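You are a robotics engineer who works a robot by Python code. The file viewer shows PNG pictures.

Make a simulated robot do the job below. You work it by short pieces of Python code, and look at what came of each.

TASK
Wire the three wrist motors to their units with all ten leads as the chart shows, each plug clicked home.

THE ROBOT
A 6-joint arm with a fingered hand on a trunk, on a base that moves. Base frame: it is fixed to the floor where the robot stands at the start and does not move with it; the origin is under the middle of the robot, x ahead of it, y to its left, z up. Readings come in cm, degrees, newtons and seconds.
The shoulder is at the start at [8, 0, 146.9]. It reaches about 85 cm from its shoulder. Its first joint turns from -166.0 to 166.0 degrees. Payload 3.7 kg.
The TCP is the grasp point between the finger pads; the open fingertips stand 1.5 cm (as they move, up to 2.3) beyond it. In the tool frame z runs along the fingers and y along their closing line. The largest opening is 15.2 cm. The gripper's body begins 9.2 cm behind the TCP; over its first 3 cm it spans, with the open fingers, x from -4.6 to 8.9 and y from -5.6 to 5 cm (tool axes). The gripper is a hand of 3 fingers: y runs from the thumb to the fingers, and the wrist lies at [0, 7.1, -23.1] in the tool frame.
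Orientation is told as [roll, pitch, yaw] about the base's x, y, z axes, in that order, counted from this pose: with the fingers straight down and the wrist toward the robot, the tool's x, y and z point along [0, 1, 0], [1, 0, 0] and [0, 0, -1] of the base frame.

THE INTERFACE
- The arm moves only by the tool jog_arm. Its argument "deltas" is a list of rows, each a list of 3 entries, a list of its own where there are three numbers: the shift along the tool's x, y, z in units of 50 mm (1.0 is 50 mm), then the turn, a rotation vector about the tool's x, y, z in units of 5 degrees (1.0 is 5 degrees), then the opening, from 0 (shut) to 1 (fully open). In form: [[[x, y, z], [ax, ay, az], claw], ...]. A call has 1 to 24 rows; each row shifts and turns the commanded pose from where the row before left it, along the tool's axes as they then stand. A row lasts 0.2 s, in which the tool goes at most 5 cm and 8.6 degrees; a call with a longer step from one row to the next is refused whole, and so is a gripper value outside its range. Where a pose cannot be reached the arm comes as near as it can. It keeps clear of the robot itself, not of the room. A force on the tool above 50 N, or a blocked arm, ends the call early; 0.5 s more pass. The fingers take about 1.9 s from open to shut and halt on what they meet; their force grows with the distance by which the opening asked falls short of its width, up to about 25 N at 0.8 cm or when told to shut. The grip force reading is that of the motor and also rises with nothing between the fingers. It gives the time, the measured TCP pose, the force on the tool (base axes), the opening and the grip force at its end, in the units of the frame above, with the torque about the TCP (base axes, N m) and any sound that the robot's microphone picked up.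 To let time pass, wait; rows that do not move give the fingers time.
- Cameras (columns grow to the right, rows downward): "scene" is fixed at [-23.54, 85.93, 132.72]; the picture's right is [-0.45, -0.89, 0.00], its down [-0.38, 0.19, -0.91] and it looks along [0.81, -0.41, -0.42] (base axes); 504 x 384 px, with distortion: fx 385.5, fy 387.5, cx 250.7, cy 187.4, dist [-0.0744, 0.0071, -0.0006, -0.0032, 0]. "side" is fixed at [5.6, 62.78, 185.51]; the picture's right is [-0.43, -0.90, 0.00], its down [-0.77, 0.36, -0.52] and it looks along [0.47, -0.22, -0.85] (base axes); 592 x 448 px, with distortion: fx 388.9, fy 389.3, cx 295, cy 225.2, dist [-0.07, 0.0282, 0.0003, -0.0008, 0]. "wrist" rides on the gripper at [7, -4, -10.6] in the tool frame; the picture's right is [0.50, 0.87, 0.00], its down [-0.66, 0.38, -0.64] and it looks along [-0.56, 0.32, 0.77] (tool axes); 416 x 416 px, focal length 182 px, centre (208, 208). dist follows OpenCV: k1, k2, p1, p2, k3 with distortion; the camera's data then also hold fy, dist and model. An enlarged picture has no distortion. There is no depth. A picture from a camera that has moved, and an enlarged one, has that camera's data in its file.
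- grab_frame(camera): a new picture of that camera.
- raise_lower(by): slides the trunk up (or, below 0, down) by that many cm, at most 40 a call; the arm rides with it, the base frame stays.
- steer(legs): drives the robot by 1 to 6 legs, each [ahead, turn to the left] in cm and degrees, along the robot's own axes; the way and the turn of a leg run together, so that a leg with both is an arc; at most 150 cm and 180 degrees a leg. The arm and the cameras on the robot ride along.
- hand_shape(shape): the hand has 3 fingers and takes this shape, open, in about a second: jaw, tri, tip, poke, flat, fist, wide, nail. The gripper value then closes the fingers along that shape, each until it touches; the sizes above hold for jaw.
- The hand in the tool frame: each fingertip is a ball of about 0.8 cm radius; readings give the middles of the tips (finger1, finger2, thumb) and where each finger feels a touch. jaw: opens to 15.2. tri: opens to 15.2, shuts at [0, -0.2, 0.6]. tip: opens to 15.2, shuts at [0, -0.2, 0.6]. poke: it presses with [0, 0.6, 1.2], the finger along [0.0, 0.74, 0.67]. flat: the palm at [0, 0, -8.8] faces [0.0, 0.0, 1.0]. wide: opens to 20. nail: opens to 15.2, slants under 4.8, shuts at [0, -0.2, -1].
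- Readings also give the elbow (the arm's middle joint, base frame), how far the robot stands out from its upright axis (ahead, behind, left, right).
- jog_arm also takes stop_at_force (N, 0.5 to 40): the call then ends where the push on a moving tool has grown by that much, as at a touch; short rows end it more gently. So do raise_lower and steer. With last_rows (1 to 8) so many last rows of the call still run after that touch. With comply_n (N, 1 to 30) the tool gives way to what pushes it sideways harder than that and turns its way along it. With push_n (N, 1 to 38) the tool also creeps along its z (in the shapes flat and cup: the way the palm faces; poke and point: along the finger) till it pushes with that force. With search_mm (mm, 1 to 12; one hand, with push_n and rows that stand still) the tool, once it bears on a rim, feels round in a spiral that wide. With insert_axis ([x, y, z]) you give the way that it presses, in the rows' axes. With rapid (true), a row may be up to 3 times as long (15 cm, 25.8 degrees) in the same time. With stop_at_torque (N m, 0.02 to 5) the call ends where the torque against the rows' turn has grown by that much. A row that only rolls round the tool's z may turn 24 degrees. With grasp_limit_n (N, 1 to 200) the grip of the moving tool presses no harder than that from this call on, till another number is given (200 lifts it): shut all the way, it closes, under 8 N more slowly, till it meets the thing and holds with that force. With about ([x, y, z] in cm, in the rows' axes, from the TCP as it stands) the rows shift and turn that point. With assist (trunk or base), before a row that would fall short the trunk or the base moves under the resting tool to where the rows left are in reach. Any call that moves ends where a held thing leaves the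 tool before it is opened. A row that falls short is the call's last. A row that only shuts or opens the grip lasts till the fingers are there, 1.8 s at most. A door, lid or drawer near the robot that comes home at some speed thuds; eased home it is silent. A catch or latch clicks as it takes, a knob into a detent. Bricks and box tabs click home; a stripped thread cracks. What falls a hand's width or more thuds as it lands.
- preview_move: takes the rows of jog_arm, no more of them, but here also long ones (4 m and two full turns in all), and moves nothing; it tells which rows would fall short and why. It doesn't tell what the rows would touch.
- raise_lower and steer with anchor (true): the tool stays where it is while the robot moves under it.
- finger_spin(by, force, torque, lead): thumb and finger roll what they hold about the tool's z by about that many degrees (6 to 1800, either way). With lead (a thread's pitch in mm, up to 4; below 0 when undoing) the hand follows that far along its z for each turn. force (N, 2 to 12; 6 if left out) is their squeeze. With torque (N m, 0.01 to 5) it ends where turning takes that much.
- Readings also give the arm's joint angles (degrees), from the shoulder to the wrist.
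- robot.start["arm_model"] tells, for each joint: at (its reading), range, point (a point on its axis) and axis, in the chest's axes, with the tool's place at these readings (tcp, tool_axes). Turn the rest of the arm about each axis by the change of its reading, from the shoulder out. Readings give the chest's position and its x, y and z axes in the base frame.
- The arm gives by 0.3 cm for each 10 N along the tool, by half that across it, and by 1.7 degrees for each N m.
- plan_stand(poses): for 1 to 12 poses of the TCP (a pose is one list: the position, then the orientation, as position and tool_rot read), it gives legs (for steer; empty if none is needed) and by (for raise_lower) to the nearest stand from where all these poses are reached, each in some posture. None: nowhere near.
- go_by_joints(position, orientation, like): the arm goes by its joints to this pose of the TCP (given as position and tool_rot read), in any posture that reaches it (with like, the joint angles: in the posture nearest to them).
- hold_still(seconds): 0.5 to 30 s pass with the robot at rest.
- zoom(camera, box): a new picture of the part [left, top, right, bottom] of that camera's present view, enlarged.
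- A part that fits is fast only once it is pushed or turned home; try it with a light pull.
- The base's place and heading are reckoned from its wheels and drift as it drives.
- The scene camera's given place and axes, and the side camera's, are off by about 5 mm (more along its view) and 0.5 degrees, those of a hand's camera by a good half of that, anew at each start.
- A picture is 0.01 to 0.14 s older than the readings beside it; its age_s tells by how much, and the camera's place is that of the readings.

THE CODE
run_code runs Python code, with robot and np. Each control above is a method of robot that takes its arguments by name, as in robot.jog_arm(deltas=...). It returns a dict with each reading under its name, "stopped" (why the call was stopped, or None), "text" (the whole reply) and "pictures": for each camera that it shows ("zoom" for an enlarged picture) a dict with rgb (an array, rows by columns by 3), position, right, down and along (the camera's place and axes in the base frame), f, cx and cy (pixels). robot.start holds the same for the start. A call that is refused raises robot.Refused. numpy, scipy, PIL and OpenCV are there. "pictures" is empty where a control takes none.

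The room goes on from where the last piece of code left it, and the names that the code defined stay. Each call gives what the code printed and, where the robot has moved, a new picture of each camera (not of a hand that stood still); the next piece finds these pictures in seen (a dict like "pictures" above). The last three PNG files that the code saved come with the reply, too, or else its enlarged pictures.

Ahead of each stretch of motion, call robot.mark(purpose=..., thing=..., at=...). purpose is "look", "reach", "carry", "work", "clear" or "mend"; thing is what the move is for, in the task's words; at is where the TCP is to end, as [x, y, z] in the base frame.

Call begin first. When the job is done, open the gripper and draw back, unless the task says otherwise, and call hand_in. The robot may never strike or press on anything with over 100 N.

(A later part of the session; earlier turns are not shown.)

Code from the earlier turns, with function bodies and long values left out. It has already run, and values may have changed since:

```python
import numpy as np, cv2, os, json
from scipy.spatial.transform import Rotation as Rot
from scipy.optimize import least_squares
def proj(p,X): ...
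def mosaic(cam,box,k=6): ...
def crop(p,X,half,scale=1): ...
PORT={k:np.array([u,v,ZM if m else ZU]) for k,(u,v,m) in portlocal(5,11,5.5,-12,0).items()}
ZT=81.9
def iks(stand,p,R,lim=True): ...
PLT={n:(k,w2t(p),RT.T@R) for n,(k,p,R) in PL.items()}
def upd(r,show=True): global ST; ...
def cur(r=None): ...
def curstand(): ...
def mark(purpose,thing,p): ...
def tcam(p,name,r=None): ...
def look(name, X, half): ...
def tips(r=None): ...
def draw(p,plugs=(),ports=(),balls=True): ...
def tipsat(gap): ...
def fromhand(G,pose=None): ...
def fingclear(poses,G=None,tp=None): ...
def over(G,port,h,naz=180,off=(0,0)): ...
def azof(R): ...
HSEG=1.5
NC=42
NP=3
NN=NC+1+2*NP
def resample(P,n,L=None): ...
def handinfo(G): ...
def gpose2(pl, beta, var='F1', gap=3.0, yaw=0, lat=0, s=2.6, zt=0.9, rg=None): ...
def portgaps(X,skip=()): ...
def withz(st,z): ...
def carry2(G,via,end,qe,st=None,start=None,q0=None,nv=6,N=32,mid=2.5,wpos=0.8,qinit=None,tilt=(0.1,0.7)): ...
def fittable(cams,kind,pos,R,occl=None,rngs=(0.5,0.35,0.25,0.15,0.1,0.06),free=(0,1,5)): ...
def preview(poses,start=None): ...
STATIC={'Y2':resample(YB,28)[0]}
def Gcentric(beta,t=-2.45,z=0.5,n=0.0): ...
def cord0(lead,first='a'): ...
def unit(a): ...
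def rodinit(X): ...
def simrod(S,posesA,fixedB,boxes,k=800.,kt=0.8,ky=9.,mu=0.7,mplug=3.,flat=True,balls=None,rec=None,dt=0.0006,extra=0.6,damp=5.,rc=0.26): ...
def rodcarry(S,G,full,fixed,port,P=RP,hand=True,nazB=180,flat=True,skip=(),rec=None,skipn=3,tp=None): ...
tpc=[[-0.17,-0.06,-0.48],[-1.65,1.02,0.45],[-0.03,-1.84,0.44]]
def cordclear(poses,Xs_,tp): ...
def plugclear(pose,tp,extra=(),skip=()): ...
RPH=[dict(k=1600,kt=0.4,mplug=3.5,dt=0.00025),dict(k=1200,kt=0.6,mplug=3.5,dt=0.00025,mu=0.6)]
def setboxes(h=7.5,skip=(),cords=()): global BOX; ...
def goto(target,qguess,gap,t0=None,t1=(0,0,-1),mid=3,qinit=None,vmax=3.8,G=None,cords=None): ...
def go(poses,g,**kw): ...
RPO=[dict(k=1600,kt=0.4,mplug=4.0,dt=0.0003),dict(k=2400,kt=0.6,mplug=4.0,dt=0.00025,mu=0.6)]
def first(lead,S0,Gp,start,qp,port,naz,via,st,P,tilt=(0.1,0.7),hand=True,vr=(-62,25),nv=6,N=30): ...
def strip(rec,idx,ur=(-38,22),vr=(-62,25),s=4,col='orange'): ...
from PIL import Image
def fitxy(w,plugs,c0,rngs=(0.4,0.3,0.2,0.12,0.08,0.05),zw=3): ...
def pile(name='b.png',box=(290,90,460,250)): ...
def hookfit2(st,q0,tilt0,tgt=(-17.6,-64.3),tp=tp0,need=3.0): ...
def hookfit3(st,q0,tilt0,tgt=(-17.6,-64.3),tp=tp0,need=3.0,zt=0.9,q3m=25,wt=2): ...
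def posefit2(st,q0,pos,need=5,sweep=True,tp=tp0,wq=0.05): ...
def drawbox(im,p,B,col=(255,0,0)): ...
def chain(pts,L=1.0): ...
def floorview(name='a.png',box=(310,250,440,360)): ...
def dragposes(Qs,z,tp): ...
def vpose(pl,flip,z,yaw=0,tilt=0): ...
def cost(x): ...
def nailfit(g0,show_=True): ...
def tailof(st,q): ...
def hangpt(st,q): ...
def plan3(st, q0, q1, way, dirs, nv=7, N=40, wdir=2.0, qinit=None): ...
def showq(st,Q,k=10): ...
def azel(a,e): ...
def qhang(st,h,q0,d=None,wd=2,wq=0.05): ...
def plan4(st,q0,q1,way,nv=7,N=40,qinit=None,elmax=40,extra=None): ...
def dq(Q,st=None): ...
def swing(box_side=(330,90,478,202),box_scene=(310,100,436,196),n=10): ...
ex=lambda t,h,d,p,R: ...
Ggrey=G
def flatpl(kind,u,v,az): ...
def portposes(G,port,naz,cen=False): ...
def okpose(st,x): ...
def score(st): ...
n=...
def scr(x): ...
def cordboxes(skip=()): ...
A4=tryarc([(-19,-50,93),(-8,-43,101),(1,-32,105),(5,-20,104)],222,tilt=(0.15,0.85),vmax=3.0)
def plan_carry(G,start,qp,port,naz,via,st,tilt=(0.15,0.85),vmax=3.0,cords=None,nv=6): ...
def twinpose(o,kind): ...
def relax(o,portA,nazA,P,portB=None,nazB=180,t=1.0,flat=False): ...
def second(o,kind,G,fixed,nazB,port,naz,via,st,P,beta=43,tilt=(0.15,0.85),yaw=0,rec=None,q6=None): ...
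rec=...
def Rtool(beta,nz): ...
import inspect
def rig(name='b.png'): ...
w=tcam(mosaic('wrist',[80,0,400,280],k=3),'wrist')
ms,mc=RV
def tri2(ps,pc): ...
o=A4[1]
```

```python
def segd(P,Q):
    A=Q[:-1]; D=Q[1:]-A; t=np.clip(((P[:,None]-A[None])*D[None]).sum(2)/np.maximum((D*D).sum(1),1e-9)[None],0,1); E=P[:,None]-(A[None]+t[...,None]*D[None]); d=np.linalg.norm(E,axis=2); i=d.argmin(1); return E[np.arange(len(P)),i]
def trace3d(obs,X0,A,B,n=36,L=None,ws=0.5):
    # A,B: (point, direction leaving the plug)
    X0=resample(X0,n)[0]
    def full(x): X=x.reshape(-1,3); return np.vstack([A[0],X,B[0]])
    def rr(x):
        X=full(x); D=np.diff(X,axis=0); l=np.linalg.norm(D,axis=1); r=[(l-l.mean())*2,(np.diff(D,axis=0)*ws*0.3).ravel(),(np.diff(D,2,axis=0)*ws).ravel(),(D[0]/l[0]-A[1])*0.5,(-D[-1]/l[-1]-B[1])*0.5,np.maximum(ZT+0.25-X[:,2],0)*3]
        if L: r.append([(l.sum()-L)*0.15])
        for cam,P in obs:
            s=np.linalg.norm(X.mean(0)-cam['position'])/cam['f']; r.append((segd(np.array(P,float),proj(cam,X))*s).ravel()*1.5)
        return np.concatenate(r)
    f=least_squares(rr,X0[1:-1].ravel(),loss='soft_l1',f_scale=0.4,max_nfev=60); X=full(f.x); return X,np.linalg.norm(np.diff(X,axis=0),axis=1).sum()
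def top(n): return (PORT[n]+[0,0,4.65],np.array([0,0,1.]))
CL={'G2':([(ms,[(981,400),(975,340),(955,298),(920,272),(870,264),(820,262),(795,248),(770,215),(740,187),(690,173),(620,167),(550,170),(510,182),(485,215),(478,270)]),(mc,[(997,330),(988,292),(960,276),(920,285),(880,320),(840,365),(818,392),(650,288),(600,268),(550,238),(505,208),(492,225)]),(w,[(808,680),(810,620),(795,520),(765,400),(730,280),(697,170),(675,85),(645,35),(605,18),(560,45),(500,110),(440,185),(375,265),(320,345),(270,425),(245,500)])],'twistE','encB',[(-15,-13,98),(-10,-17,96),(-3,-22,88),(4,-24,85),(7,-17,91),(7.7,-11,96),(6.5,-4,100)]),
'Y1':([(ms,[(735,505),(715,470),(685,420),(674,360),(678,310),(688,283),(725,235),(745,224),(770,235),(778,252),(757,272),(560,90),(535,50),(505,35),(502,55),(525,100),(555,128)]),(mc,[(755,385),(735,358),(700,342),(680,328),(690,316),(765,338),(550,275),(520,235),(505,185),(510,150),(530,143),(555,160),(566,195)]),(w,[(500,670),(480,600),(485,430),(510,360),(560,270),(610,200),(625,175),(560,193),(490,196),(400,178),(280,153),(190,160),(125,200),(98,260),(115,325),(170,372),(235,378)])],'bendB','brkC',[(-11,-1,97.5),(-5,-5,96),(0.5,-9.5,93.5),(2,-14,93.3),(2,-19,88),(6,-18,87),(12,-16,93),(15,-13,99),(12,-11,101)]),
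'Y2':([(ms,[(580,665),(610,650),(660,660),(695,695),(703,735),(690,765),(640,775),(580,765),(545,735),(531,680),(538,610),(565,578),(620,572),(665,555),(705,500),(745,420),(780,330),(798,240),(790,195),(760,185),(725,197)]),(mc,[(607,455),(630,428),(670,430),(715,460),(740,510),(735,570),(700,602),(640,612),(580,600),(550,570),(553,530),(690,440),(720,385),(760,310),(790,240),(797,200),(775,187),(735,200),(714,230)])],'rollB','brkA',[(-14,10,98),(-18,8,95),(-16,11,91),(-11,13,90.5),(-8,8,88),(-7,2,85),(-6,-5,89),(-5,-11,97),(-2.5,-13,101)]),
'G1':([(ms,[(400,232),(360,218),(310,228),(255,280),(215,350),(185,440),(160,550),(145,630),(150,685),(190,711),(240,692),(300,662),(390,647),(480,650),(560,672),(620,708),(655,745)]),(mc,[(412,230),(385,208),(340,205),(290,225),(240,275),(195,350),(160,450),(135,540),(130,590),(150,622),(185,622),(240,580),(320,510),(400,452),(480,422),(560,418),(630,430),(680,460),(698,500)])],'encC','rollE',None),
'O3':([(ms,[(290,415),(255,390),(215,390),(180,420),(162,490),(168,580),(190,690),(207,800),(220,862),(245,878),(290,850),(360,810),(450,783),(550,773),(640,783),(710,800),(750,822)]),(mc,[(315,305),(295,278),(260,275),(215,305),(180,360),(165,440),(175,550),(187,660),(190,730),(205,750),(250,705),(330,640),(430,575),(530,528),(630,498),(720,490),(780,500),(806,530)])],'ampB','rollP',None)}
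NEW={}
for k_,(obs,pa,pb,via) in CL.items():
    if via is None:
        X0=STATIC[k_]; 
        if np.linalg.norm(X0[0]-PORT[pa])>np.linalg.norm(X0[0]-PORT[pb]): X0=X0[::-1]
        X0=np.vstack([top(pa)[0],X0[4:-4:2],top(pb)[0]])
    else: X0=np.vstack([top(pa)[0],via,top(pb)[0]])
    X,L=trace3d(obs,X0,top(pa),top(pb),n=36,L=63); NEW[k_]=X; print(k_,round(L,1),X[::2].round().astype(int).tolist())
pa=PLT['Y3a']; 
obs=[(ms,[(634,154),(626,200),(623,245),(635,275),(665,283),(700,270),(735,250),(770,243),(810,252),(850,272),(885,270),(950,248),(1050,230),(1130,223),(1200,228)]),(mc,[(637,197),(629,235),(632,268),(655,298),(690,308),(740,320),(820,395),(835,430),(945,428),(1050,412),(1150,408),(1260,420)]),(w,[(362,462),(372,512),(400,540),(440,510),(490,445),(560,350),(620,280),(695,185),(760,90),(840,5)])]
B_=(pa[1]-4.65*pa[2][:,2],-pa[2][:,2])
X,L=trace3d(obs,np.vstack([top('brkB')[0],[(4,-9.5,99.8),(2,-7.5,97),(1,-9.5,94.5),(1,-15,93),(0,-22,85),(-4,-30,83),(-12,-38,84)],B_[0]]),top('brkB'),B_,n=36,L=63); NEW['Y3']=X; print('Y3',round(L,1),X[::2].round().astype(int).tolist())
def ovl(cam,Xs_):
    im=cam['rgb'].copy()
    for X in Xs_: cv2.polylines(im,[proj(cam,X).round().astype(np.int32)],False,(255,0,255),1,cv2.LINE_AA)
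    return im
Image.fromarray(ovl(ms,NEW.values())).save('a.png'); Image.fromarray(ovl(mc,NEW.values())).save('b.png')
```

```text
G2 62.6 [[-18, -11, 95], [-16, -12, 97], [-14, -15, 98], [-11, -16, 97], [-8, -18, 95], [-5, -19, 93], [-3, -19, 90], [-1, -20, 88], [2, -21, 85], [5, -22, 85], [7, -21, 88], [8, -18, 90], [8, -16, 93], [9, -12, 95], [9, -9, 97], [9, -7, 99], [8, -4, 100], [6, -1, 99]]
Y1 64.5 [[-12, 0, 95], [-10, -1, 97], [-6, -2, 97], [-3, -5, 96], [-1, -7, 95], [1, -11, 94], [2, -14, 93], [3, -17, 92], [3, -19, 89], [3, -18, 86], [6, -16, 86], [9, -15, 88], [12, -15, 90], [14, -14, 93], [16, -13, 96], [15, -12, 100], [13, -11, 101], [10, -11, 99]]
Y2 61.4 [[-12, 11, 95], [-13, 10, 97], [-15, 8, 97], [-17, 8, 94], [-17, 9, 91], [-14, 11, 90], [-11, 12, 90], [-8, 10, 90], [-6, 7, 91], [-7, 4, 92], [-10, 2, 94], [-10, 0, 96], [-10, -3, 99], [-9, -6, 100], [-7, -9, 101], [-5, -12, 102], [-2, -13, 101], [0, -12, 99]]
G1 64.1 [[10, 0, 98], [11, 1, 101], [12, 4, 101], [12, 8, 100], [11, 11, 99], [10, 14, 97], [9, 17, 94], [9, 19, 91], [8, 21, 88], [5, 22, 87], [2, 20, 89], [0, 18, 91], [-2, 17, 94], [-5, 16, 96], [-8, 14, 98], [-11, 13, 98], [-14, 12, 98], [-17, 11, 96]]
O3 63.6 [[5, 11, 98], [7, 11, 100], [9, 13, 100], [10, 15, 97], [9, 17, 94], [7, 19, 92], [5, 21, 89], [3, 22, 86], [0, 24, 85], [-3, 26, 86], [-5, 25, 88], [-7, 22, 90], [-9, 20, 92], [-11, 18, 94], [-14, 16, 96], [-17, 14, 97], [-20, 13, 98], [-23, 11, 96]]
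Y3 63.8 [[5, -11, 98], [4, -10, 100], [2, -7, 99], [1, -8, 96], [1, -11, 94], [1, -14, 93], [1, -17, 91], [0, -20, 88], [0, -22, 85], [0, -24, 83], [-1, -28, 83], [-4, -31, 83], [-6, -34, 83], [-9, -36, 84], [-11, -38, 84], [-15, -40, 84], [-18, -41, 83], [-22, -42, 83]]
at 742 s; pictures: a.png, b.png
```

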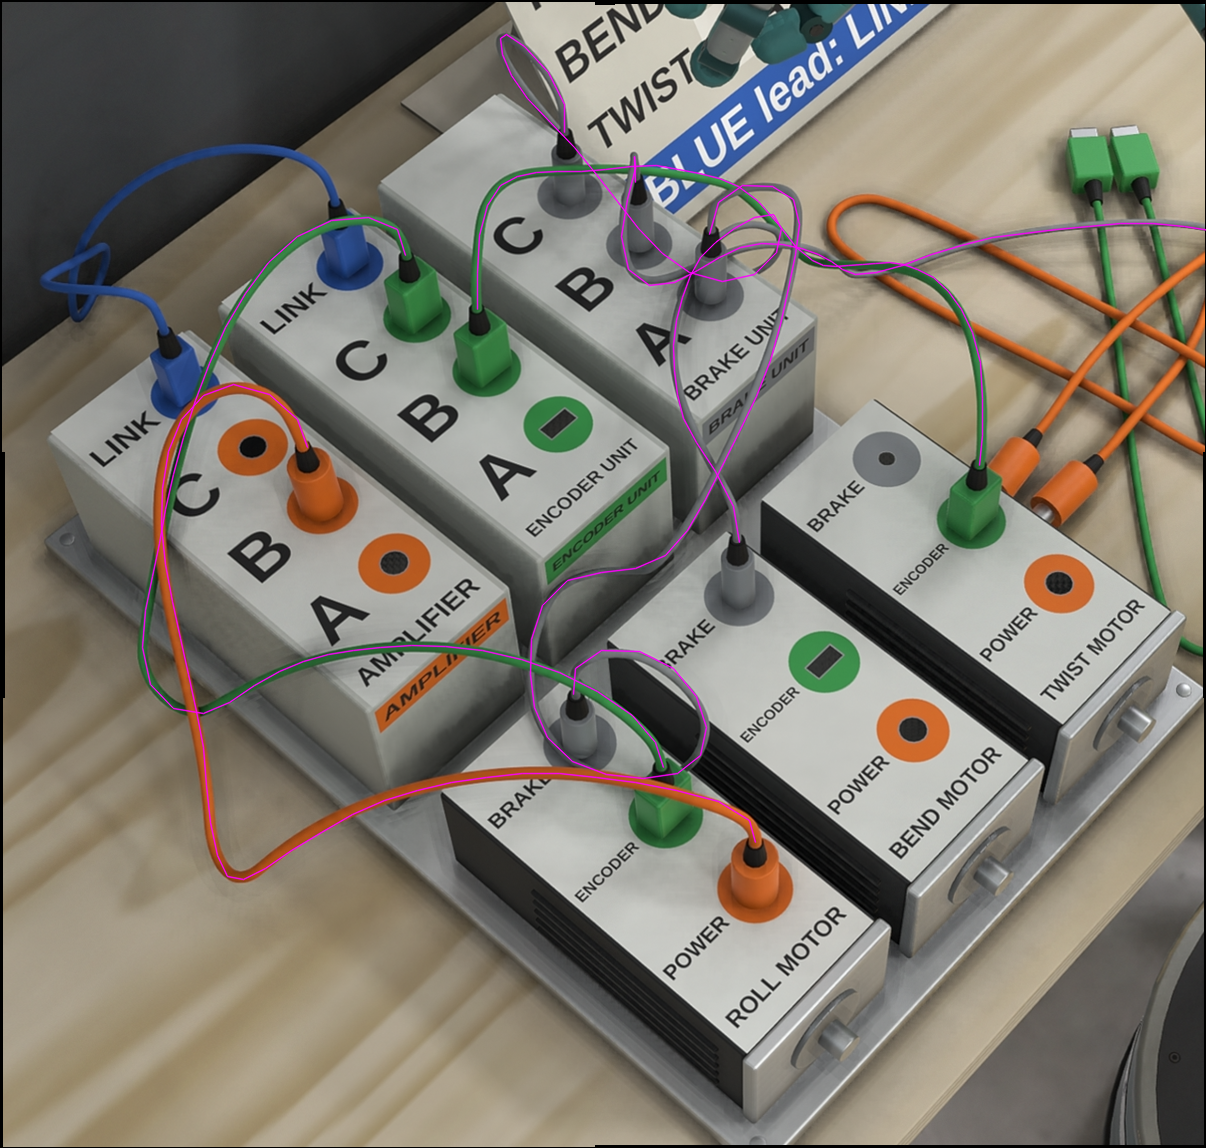

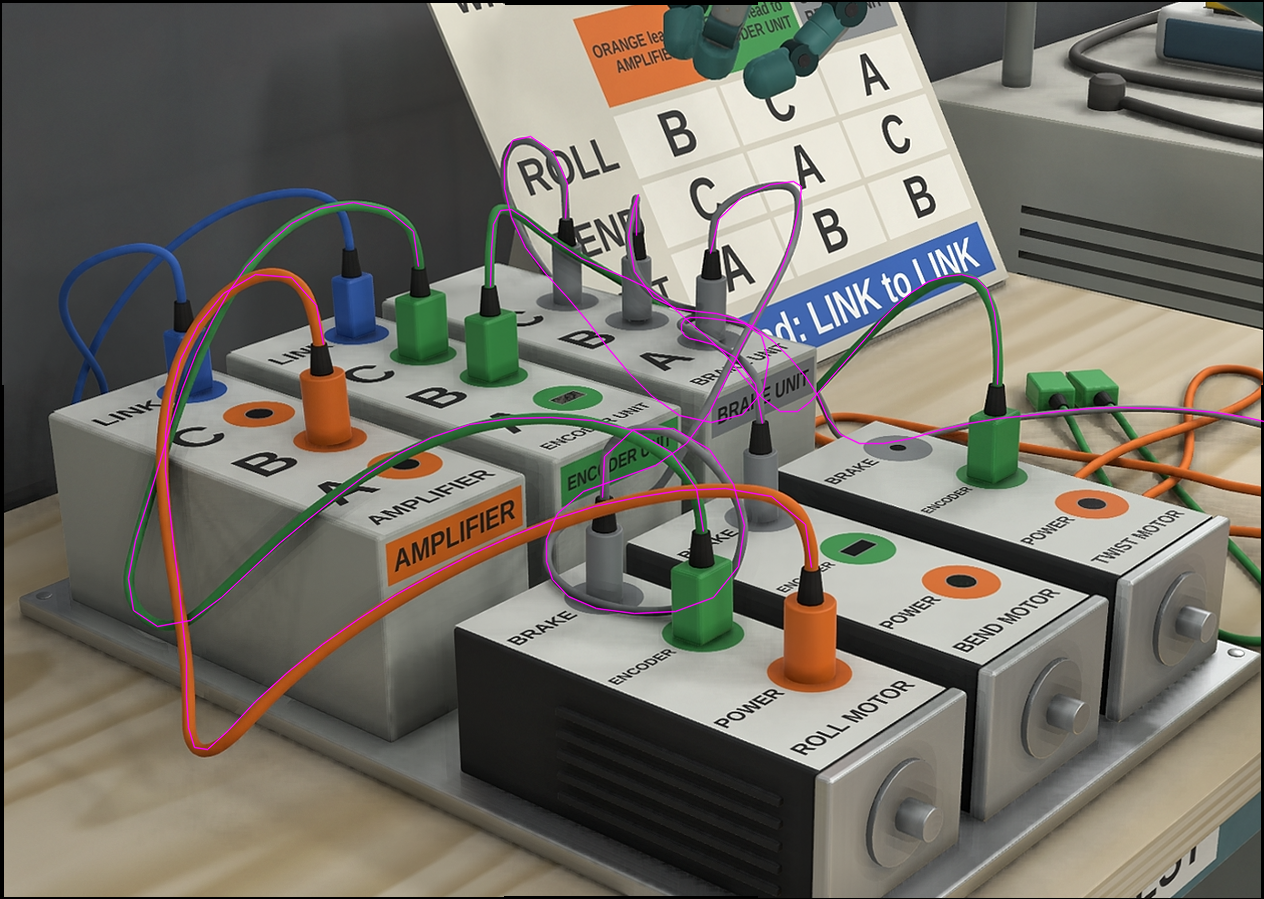

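```python
obs,pa_,pb_,via=CL['Y2']; obs=[obs[0],(mc,obs[1][1]+[(660,483),(675,462)])]
X0=np.vstack([top('rollB')[0],[(-13,10,97),(-15,8,97),(-17,8,94),(-17,9,91),(-14,11,90),(-11,12,90),(-8,10,90),(-6,7,89),(-6,2,87),(-6,-3,87),(-5,-7,90),(-5,-10,94),(-4,-13,99),(-2,-13,101)],top('brkA')[0]])
X,L=trace3d(obs,X0,top('rollB'),top('brkA'),n=36,L=63); print(L,X[::2].round().astype(int).tolist()); NEW['Y2']=X
for k_ in('G2','Y1','Y2','G1','O3'): STATIC[k_]=resample(NEW[k_],46)[0]
Gy=Ggrey; Tp=tpc; print(Gy,Tp); handinfo(Gy)
for nz in range(100,301,15):
    out=[]
    for nm,G_,tp_,h in(('pinch',Gy,Tp,0.8),('press',Gcentric(22,t=-2.4),tipsat(2.3),0)):
        x=over(G_,'twistB',h,nz); cc={k_:cordclear([x],[STATIC[k_]],tp_)[0] for k_ in('G2','Y1','Y2')}
        o_=[okpose(withz(curstand(),zc),x) for zc in(139.5,146)]
        out.append((nm,plugclear(x,tp_),fingclear([x],tp=tp_),cc,[None if o is None else round(float(o[0])) for o in o_],None if o_[0] is None else o_[0][1].round().astype(int).tolist()))
    print(nz,*out,sep='\n    ')
```

```text
63.528133570220135 [[-12, 11, 95], [-12, 10, 97], [-15, 8, 96], [-17, 8, 93], [-16, 10, 90], [-13, 12, 90], [-10, 12, 90], [-7, 9, 91], [-5, 6, 90], [-5, 3, 88], [-6, 0, 87], [-7, -3, 88], [-6, -6, 91], [-6, -7, 95], [-6, -9, 98], [-5, -11, 100], [-3, -13, 101], [0, -12, 99]]
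(array([0.75562141, 0.23390108, 2.54633117]), array([[ 0.49416893,  0.62415057,  0.60517199],
       [-0.85590059,  0.47132958,  0.21279712],
       [-0.15241802, -0.62312479,  0.76712727]])) [[-0.17, -0.06, -0.48], [-1.65, 1.02, 0.45], [-0.03, -1.84, 0.44]]
  tips in plug frame [[0.13, 2.38, -0.66], [-1.8, -0.08, -2.89], [2.05, -0.39, -2.5]] beta 40
100
    ('pinch', 0.8, -1.32, {'G2': 0.2, 'Y1': 2.8, 'Y2': 1.5}, [None, None], None)
    ('press', 1.5, -0.58, {'G2': -0.6, 'Y1': 2.9, 'Y2': 0.5}, [None, None], None)
115
    ('pinch', 0.9, -1.24, {'G2': -0.8, 'Y1': 4.5, 'Y2': 2.4}, [None, None], None)
    ('press', 2.1, 0.29, {'G2': -0.4, 'Y1': 4.4, 'Y2': 0.3}, [None, None], None)
130
    ('pinch', 1.4, -0.11, {'G2': 0.0, 'Y1': 5.1, 'Y2': 3.2}, [None, None], None)
    ('press', 1.7, 0.63, {'G2': -0.3, 'Y1': 5.2, 'Y2': 0.6}, [None, None], None)
145
    ('pinch', 0.2, 0.06, {'G2': 0.5, 'Y1': 5.3, 'Y2': 3.8}, [None, 0], None)
    ('press', 0.7, 0.4, {'G2': -0.5, 'Y1': 4.8, 'Y2': 1.6}, [None, None], None)
160
    ('pinch', -0.8, -1.12, {'G2': 0.5, 'Y1': 5.7, 'Y2': 4.5}, [5, 11], [-25, 7, 98, -66, -110, -54])
    ('press', -0.4, -0.58, {'G2': -0.8, 'Y1': 4.6, 'Y2': 2.7}, [None, 5], None)
175
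    ('pinch', -0.9, -1.56, {'G2': 0.2, 'Y1': 6.4, 'Y2': 5.2}, [20, 21], [-23, -1, 107, -64, -95, -63])
    ('press', -0.8, -1.69, {'G2': -0.5, 'Y1': 4.6, 'Y2': 3.7}, [8, 16], [-17, 11, 99, -57, -107, -80])
190
    ('pinch', -0.7, -0.85, {'G2': -0.2, 'Y1': 6.9, 'Y2': 5.9}, [14, 14], [-17, -8, 114, -57, -78, -73])
    ('press', -0.8, -1.33, {'G2': 0.0, 'Y1': 4.9, 'Y2': 4.5}, [20, 27], [-15, 6, 107, -53, -95, -91])
205
    ('pinch', 0.5, 0.33, {'G2': -0.3, 'Y1': 7.5, 'Y2': 6.5}, [8, 8], [-7, -12, 118, -44, -59, -89])
    ('press', 0.0, -0.29, {'G2': 0.5, 'Y1': 5.5, 'Y2': 4.8}, [23, 22], [-11, 1, 112, -45, -83, -103])
220
    ('pinch', 1.6, 0.03, {'G2': 0.1, 'Y1': 8.1, 'Y2': 5.6}, [7, 6], [6, -13, 119, -18, -45, -118])
    ('press', 1.0, 0.63, {'G2': 0.4, 'Y1': 6.5, 'Y2': 3.6}, [20, 19], [-5, -2, 116, -33, -71, -118])
235
    ('pinch', 1.6, -0.23, {'G2': 0.9, 'Y1': 8.9, 'Y2': 4.3}, [12, 10], [17, -10, 116, 16, -45, -155])
    ('press', 2.1, 0.63, {'G2': 0.4, 'Y1': 7.1, 'Y2': 2.6}, [19, 17], [2, -3, 117, -16, -63, -138])
250
    ('pinch', 1.3, -0.24, {'G2': 0.2, 'Y1': 8.5, 'Y2': 3.1}, [None, 4], None)
    ('press', 1.6, -0.06, {'G2': 0.4, 'Y1': 7.3, 'Y2': 1.7}, [11, 9], [9, -2, 116, 5, -60, -161])
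265
    ('pinch', 1.3, 0.02, {'G2': -0.5, 'Y1': 7.2, 'Y2': 1.9}, [7, 20], [29, 4, 102, 52, -68, 165])
    ('press', 1.1, -0.64, {'G2': 0.6, 'Y1': 6.5, 'Y2': 0.8}, [None, 2], None)
280
    ('pinch', 1.7, 0.63, {'G2': -0.5, 'Y1': 6.1, 'Y2': 0.8}, [18, 31], [30, 12, 91, 59, -79, 154])
    ('press', 0.6, -0.79, {'G2': -0.0, 'Y1': 5.7, 'Y2': 0.3}, [11, 21], [19, 6, 107, 37, -73, 161])
295
    ('pinch', 2.2, 1.1, {'G2': -0.7, 'Y1': 4.2, 'Y2': -0.5}, [26, 33], [29, 20, 79, 63, -89, 143])
    ('press', 0.6, -0.64, {'G2': -0.7, 'Y1': 5.2, 'Y2': 0.2}, [25, 32], [21, 11, 100, 46, -82, 147])
at 742 s; pictures: none, as the robot has not moved
```

```python
import time
for o in A4[1]: print(o['X'][::4].round().astype(int).tolist())
def withX(o,X):
    # put a traced shape on a simulated rod, carrying the material frames over
    E0=unit(o['X'][1:]-o['X'][:-1]); E1=unit(X[1:]-X[:-1]); N=[]
    for e0,e1,n in zip(E0,E1,o['N']):
        ax=np.cross(e0,e1); s=np.linalg.norm(ax); R=Rot.from_rotvec(ax/max(s,1e-9)*np.arctan2(s,e0@e1)).as_matrix(); N.append(R@n)
    return dict(X=X.copy(),N=np.array(N),O=o['O'].copy())
o=A4[1][0]; print(np.linalg.norm(np.diff(o['X'],axis=0),axis=1).round(2), HSEG, NC)
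pa=PLT['Y3a']; C=resample(NEW['Y3'],NN-2*NP)[0]; l0=np.linalg.norm(np.diff(o['X'][:NP+1],axis=0),axis=1)
X=np.vstack([[C[0]-np.array([0,0,1.])*l0[i:].sum() for i in range(NP)],C,[C[-1]+pa[2][:,2]*l0[::-1][:i+1].sum() for i in range(NP)]]); print(X.shape,X[0],X[-1])
Y3S=[withX(o,X) for o in A4[1]]
t0=time.time(); st=curstand(); RES={}
for nm,via in {'a':[(-25,-41,87),(-17,-34,93),(-11,-25,99),(-10,-16,101.5),(-11.5,-11.5,97.5)]}.items():
    rec=[]; r_=second(Y3S[0],'grey',Ggrey,'brkB',240,'twistB',235,via,st,RPH[0],beta=42,rec=rec); RES[nm]=(r_,rec)
    print(r_[0]['X'][::3].round().astype(int).tolist(),portgaps(r_[0]['X'],['twistB']),len(rec),time.time()-t0)
n=len(rec); strip(rec,np.linspace(0,n-1,8).astype(int))
```

```text
[[5, -11, 93], [5, -11, 99], [1, -8, 99], [1, -13, 95], [1, -18, 91], [2, -22, 88], [3, -24, 83], [-3, -25, 83], [-7, -30, 83], [-10, -35, 83], [-15, -39, 82], [-20, -41, 82], [-26, -43, 83]]
[[5, -11, 93], [5, -10, 99], [2, -9, 96], [0, -15, 94], [0, -20, 91], [0, -23, 86], [2, -27, 82], [-2, -30, 83], [-8, -30, 83], [-14, -31, 82], [-19, -34, 82], [-23, -39, 83], [-26, -44, 83]]
[1.5 1.5 1.5 1.5 1.5 1.5 1.5 1.5 1.5 1.5 1.5 1.5 1.5 1.5 1.5 1.5 1.5 1.5
 1.5 1.5 1.5 1.5 1.5 1.5 1.5 1.5 1.5 1.5 1.5 1.5 1.5 1.5 1.5 1.5 1.5 1.5
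 1.5 1.5 1.5 1.5 1.5 1.5 1.5 1.5 1.5 1.5 1.5 1.5] 1.5 42
(49, 3) [  5.         -11.          93.02984175] [-27.89097589 -42.94770488  82.62      ]
  twin [-27.9 -42.9  82.7] -170 [  36.   10.   80.  -40. -101. -155.]
  rows 43 margins [109.  48.  22. 102.   5.   5.] hand 2.9 arm 12.9 maxdq 9 end [  17.   -9.  120.   15.  -49. -153.]
Traceback (most recent call last):
  File "code489", line 15, in <module>
    rec=[]; r_=second(Y3S[0],'grey',Ggrey,'brkB',240,'twistB',235,via,st,RPH[0],beta=42,rec=rec); RES[nm]=(r_,rec)
               ~~~~~~^^^^^^^^^^^^^^^^^^^^^^^^^^^^^^^^^^^^^^^^^^^^^^^^^^^^^^^^^^^^^^^^^^^^^^^^^^^
  File "code448", line 20, in second
    o2=simrod(S,PA,(PORT[fixed],upT(nazB)),cordboxes([fixed,port]),balls=hballs([start,start]+fl,tp=tpc),flat=False,rec=rec,**P)
TypeError: 'numpy.ndarray' object is not callable
at 742 s; pictures: none, as the robot has not moved
```

```python
def cr(a,b):
    o=np.empty(np.broadcast(a,b).shape); o[...,0]=a[...,1]*b[...,2]-a[...,2]*b[...,1]; o[...,1]=a[...,2]*b[...,0]-a[...,0]*b[...,2]; o[...,2]=a[...,0]*b[...,1]-a[...,1]*b[...,0]; return o
import types
def missing():
    bad=set()
    for n_,f in list(globals().items()):
        if isinstance(f,types.FunctionType) and f.__globals__ is globals():
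            import dis
            def walk(co):
                ins=list(dis.get_instructions(co))
                for i_ in ins:
                    if i_.opname=='LOAD_GLOBAL' and 'NULL' in i_.argrepr:
                        nm=i_.argval
                        if nm in globals() and not callable(globals()[nm]) and not isinstance(globals()[nm],types.ModuleType): bad.add((n_,nm))
                for c_ in co.co_consts:
                    if isinstance(c_,types.CodeType): walk(c_)
            walk(f.__code__)
    return bad
print(missing())
t0=time.time()
for nm,via in {'a':[(-25,-41,87),(-17,-34,93),(-11,-25,99),(-10,-16,101.5),(-11.5,-11.5,97.5)]}.items():
    rec=[]; r_=second(Y3S[0],'grey',Ggrey,'brkB',240,'twistB',235,via,st,RPH[0],beta=42,rec=rec); RES[nm]=(r_,rec)
    print(r_[0]['X'][::3].round().astype(int).tolist(),portgaps(r_[0]['X'],['twistB']),len(rec),time.time()-t0)
n=len(rec); strip(rec,np.linspace(0,n-1,8).astype(int))
```

```text
{('res2', 'res')}
  twin [-27.9 -42.9  82.7] -170 [  36.   10.   80.  -40. -101. -155.]
  rows 43 margins [109.  48.  22. 102.   5.   5.] hand 2.9 arm 12.9 maxdq 9 end [  17.   -9.  120.   15.  -49. -153.]
[[-12, -11, 90], [-12, -11, 94], [-10, -13, 98], [-7, -16, 98], [-4, -19, 96], [-3, -21, 93], [-2, -22, 88], [-1, -24, 84], [2, -26, 82], [6, -25, 85], [7, -22, 87], [9, -18, 90], [10, -15, 93], [10, -12, 96], [7, -10, 99], [5, -11, 97], [5, -11, 93]] {} 52 69.34554553031921
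at 742 s; pictures: a.png
```

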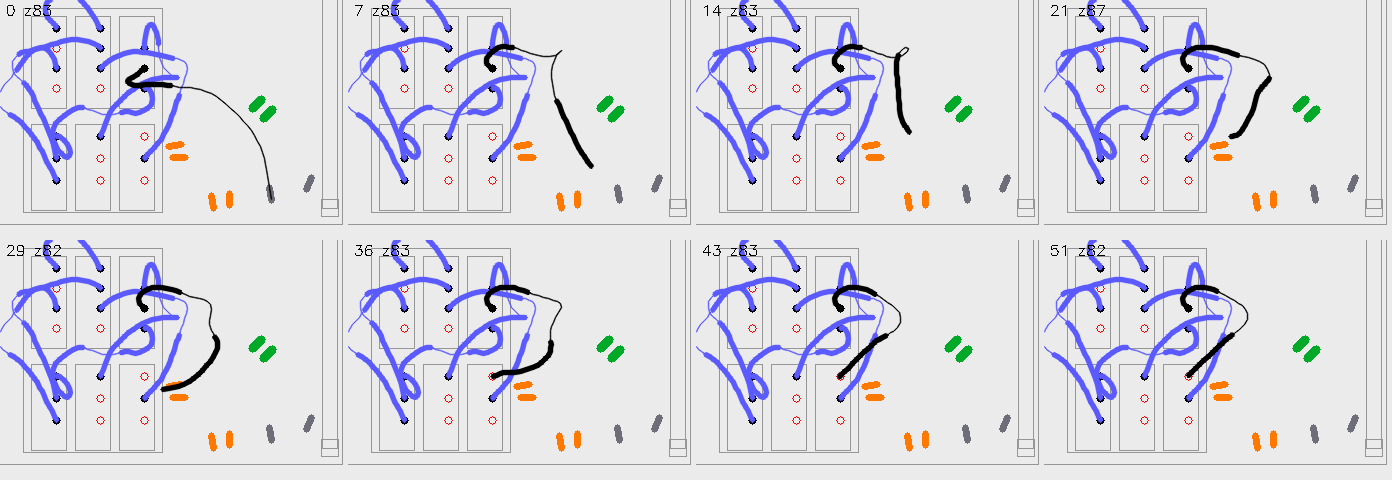

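```python
pl=PLT['Y3a']; pg,Rg=gpose2(pl,42,gap=2.7,s=2.4); start=(pg+[0,0,3.0],Rg)
via=[(-24,-39,89),(-17,-31,95),(-12,-21,101),(-10.8,-13.5,101),(-11.7,-11.3,96.5)]
for zc in(143,145.5,147):
    st=withz(curstand(),zc); qp=[q for q in iks(st,*start) if q[4]<0 and abs(q[0])<120][0]
    for nz in(228,):
        Dn,full,c=plan_carry(Ggrey,start,qp,'twistB',nz,via,st,tilt=(0.1,0.8),cords=['Y1','Y2'])
        print(zc,nz,[fromhand(Ggrey,x)[0].round().astype(int).tolist() for x in full[::2]]); print(c['Q'][::3].round().astype(int).tolist()); print(cordclear(full,[STATIC['G2']],tpc))
```

```text
rows 22 margins [129.  54.  12. 124.  17.   9.] hand 4.0 arm 13.8 maxdq 6 end [  12.  -12.  115.    1.  -39. -138.]
143 228 [[-28, -43, 86], [-26, -41, 87], [-23, -38, 89], [-20, -35, 92], [-17, -31, 95], [-15, -28, 97], [-13, -24, 100], [-12, -20, 101], [-11, -14, 100], [-12, -11, 96], [-12, -11, 93]]
[[35, 10, 78, -40, -98, -153], [25, 5, 92, -40, -97, -159], [14, 3, 108, -39, -96, -163], [8, 1, 121, -35, -91, -163], [6, -3, 132, -28, -81, -160], [4, -6, 134, -19, -66, -153], [8, -9, 123, -6, -51, -143], [12, -12, 115, 1, -39, -138]]
[13.9, 12.9, 11.9, 11.6, 11.7, 10.8, 9.7, 9.2, 8.2, 7.3, 7.0, 6.4, 5.9, 5.5, 4.8, 4.3, 4.1, 1.9, -0.0, 0.1, 1.6, 1.5]
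  rows 22 margins [129.  54.  16. 124.  21.  12.] hand 4.0 arm 13.9 maxdq 6 end [  12.  -12.  109.    1.  -34. -138.]
145.5 228 [[-28, -43, 86], [-26, -41, 87], [-23, -38, 90], [-20, -35, 92], [-17, -31, 95], [-15, -28, 97], [-13, -24, 100], [-12, -20, 101], [-11, -14, 100], [-12, -11, 96], [-12, -11, 93]]
[[35, 11, 71, -39, -94, -149], [25, 5, 87, -40, -93, -155], [14, 3, 103, -38, -92, -160], [8, 0, 117, -34, -87, -160], [7, -4, 128, -27, -77, -157], [4, -8, 130, -19, -62, -152], [8, -10, 118, -6, -46, -143], [12, -12, 109, 1, -34, -138]]
[13.9, 12.9, 11.9, 11.6, 11.7, 10.8, 9.7, 9.1, 8.1, 7.3, 7.0, 6.4, 5.9, 5.4, 4.8, 4.3, 4.0, 1.8, -0.0, 0.1, 1.6, 1.5]
  rows 21 margins [129.  54.  19. 125.  23.  13.] hand 4.0 arm 14.5 maxdq 7 end [  12.  -12.  106.    1.  -31. -139.]
147 228 [[-28, -43, 86], [-26, -41, 88], [-22, -37, 90], [-19, -33, 93], [-16, -30, 96], [-14, -27, 98], [-12, -23, 100], [-11, -18, 101], [-11, -13, 99], [-12, -11, 95], [-12, -11, 92]]
[[35, 12, 66, -39, -91, -147], [24, 6, 84, -38, -92, -154], [14, 4, 101, -36, -92, -158], [10, 1, 116, -31, -86, -158], [8, -4, 127, -24, -75, -155], [6, -8, 126, -15, -57, -149], [11, -10, 111, -2, -40, -140]]
[13.9, 12.9, 12.2, 12.1, 11.7, 10.4, 9.6, 8.4, 7.4, 7.0, 6.7, 6.1, 5.8, 5.2, 4.7, 4.3, 2.6, 0.3, -0.1, 1.6, 1.5]
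at 742 s; pictures: none, as the robot has not moved
```

```python
pl=PLT['Y3a']; pg,Rg=gpose2(pl,42,gap=2.7,s=2.4)
mark('reach','free plug of the grey TWIST lead',pg)
r=upd(robot.raise_lower(by=6.0))
hov=(pg-Rg[:,2]*2.0+[0,0,3.0],Rg)
poses,c=goto(hov,[37,15,58,-39,-87,-143],2.7,t0=None,t1=(0,0,-1),mid=3)
print(c['Q'][::3].round().astype(int).tolist()); print(cordclear(poses,list(STATIC.values())+[NEW['Y3']],tipsat(2.7)))
```

```text
t=743.3 tcp [ -2.33 -15.15 112.15] F [-0.  -0.1  0.5] gap 2.7 ff 0.0 q [  19   19  120    5  -82 -158] zc 145.63 | 
  rows 14 margins [128.  79.  28. 125.  13.  14.] hand 9.2 arm 14.1 maxdq 6 end [  36.   14.   69.  -39.  -96. -149.]
   [[-3, -16, 111], [-6, -22, 105], [-11, -29, 99], [-18, -36, 94], [-24, -42, 89]]
   finger clearance 6.18 self 7.5
[[19, 18, 119, 3, -83, -158], [21, 16, 114, -5, -92, -157], [26, 15, 104, -15, -99, -156], [31, 13, 91, -26, -102, -155], [36, 13, 74, -38, -98, -151]]
[9.0, 8.1, 7.0, 7.5, 6.9, 7.1, 7.9, 9.3, 10.4, 8.4, 6.7, 5.5, 4.8, 4.0]
at 743 s; pictures: scene, wrist, side
```

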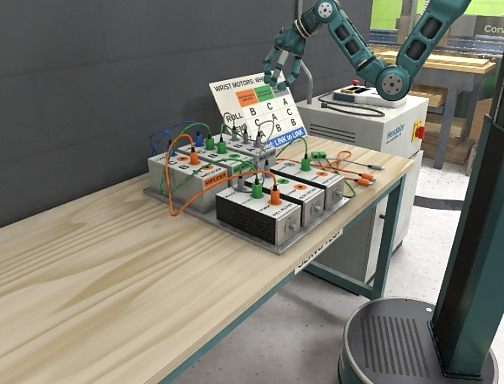

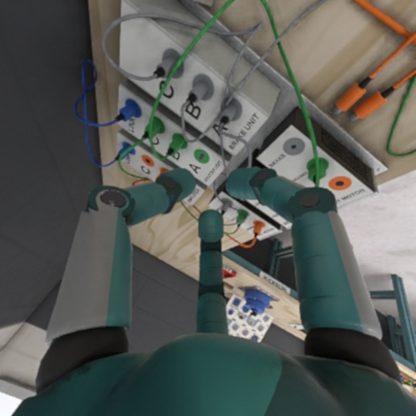

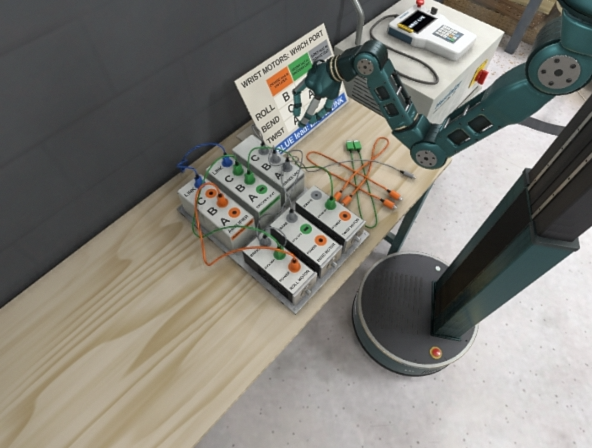

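```python
def refit(names,cams=('scene','side'),name='a.png'):
    ims=[]
    for n_ in names:
        kd,p_,R_=PLT[n_]; X=p_-1.5*R_[:,2]; V=[crop(look(cm,X,6),X,100,2) for cm in cams]
        pl_,e_=fittable(V,kd,p_,R_,rngs=(0.8,0.6,0.4,0.25,0.15,0.1,0.06)); print(n_,pl_[1].round(2),round(azof(pl_[2]),1),'res %.3f'%e_,'moved',(pl_[1]-p_).round(2)); PLT[n_]=pl_
        ims.append(np.vstack([cv2.resize(draw(v,[pl_],[],False),(260,260),interpolation=cv2.INTER_AREA) for v in V]))
    Image.fromarray(np.hstack(ims)).save(name)
refit(['Y3a','G3a','G3b','O1a','O1b','O2a','O2b'])
PV=pile()
```

```text
Y3a [-28.03 -42.98  82.62] -170.2 res 0.007 moved [ 0.01 -0.    0.  ]
G3a [ -2.83 -40.38  82.67] -43.5 res 0.014 moved [ 0.01 -0.01  0.  ]
G3b [ -5.09 -41.56  82.67] -29.8 res 0.024 moved [0.39 1.59 0.  ]
O1a [-30.06 -28.26  82.91] -173.4 res 0.009 moved [-0.02  0.02  0.  ]
O1b [-29.49 -32.29  82.91] 179.8 res 0.016 moved [0. 0. 0.]
O2a [-14.62 -17.23  82.91] 97.9 res 0.013 moved [-0.05 -0.01  0.  ]
O2b [-17.53 -18.1   82.91] 90.6 res 0.009 moved [-0.04 -0.02  0.  ]
at 743 s; pictures: a.png, b.png
```

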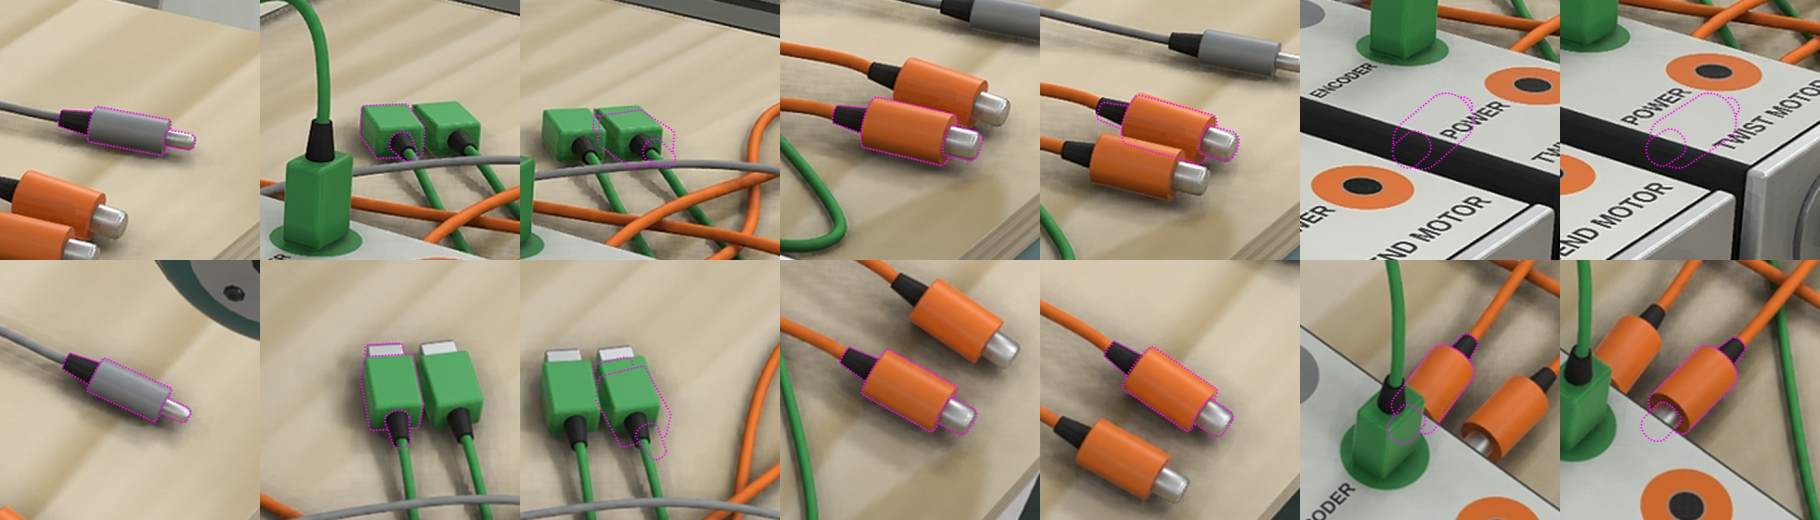

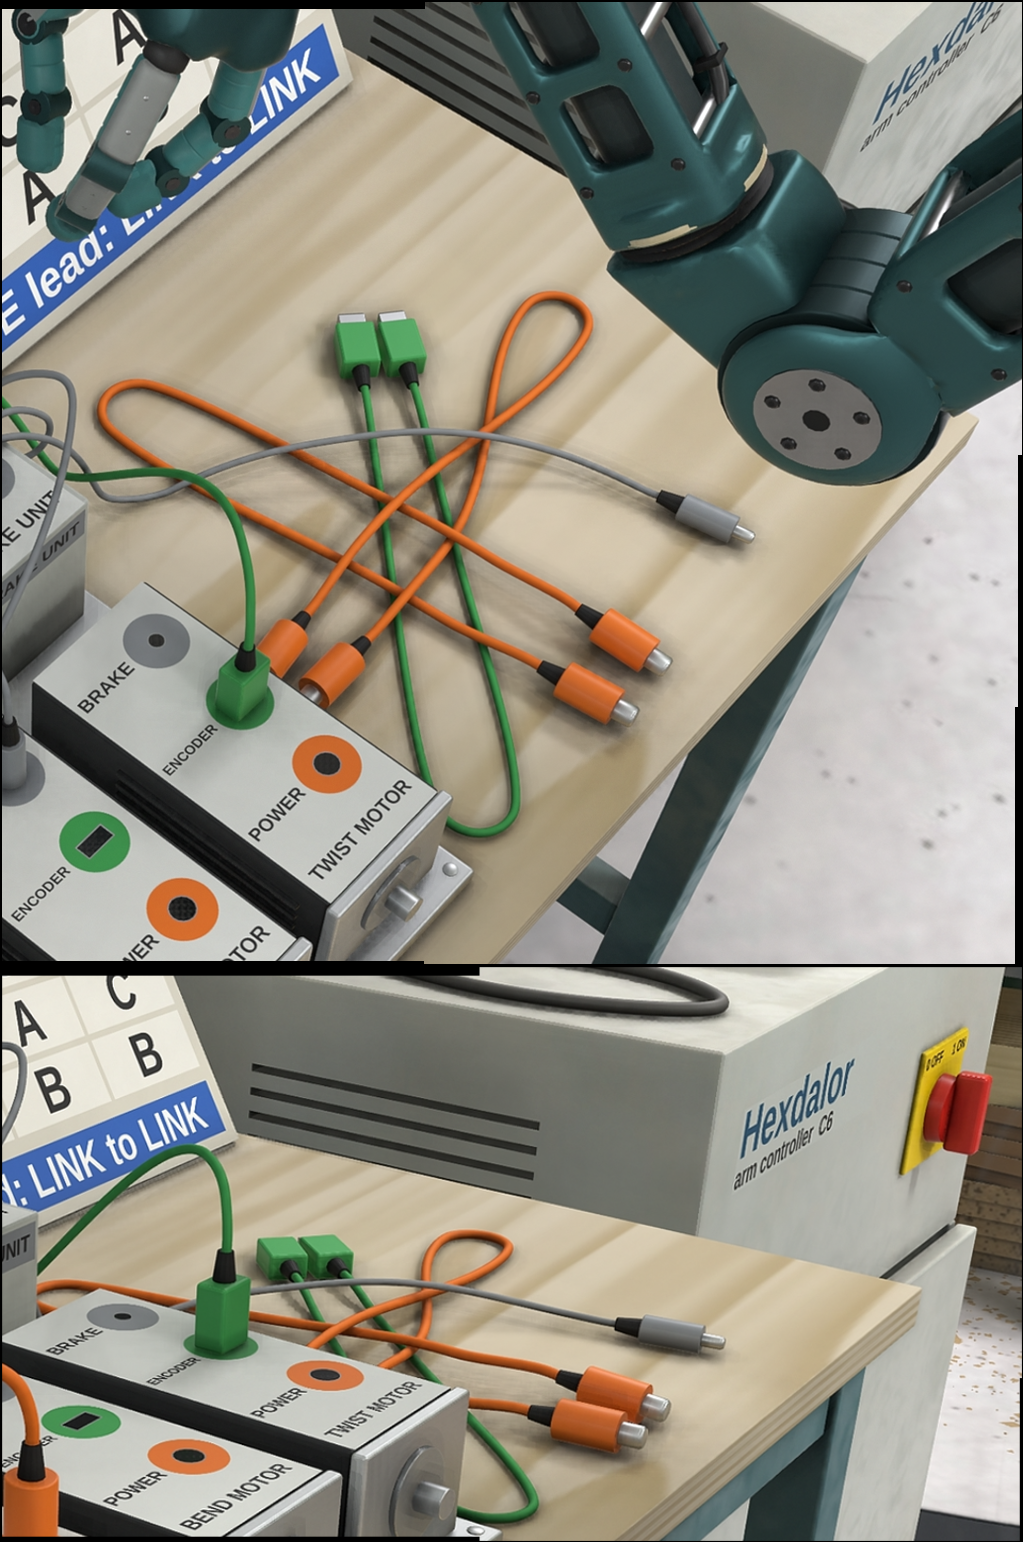

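```python
PLT['G3b']=flatpl('green',-4.7,-42.2,-42); refit(['G3b'])
pl=PLT['Y3a']; pg,Rg=gpose2(pl,42,gap=2.7,s=2.4)
if preview(poses):
    r=go(poses,2.7/15.2)
    w=tcam(mosaic('wrist',[100,60,340,260],k=3),'wrist'); wc,corr=fitxy(w,[PLT['Y3a']],np.array([0.1,0,0]))
    Image.fromarray(draw(wc,[PLT['Y3a']],[],False)).save('b.png')
```

```text
G3b [ -4.6  -42.17  82.68] -39.0 res 0.016 moved [0.1  0.03 0.  ]
   preview: every row is in reach
t=746.5 tcp [-24.52 -42.36  88.49] F [-0.9  0.2 -0.3] gap 2.7 ff 0.1 q [  36   13   70  -39  -96 -150] zc 145.5 | joints allow a turn about the tool's z of: [60.0, -20.0]
   left [ 0.2   0.03 -0.17] 0.22
[-0.27 -0.05  0.   -0.    0.   -0.  ] res 0.005 15 corr [-0.27 -0.05  0.  ]
at 747 s; pictures: scene, wrist, side, a.png, b.png
```

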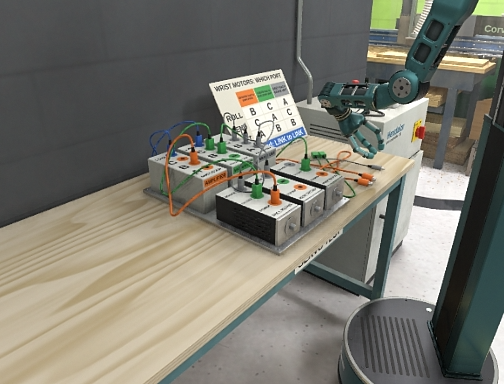

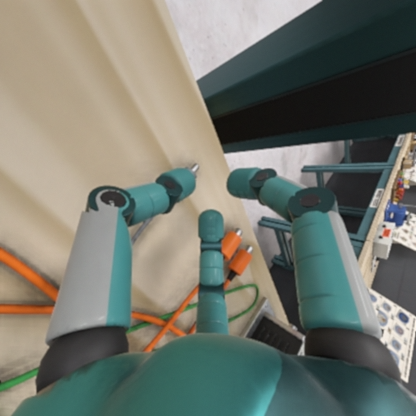

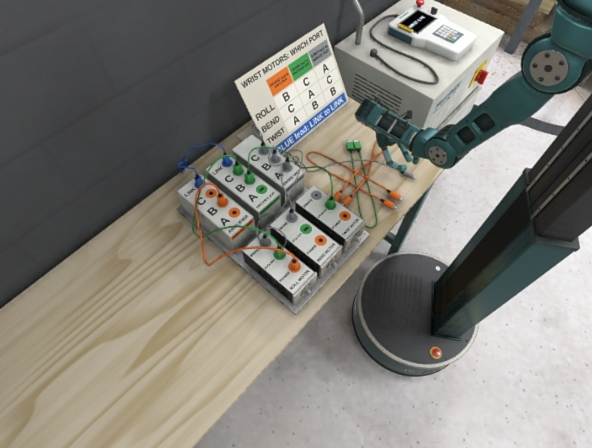

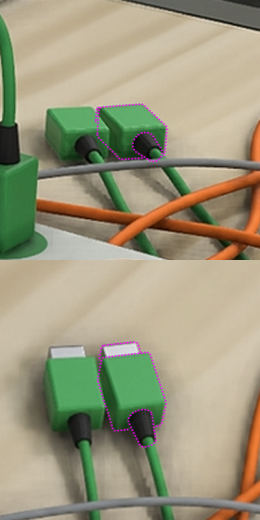

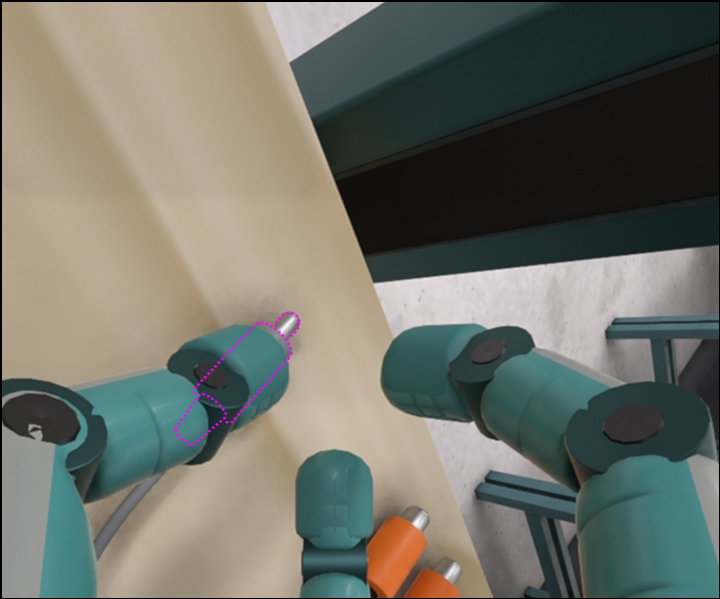

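```python
w=tcam(mosaic('wrist',[120,130,330,330],k=3),'wrist'); P3=[PLT[n_] for n_ in('Y3a','O1a','O1b')]; wc,corr=fitxy(w,P3,np.array([-0.2,0,0]),zw=1)
Image.fromarray(draw(wc,P3,[],False)).save('b.png')
X=cur()[0]+[0,0,-2]; v=crop(look('scene',X,7),X,150,3); im=draw(v,[PLT['Y3a']],[],False)
for t_ in tips()+corr:
    c_=proj(v,t_); cv2.circle(im,tuple(c_.round().astype(int)),int(0.8*v['f']/((t_-v['position'])@v['along'])),(255,255,0),1)
Image.fromarray(im).save('a.png')
```

```text
[-0.13 -0.29  0.06  0.01  0.   -0.02] res 0.015 194 corr [-0.13 -0.28  0.06]
at 747 s; pictures: b.png, a.png
```

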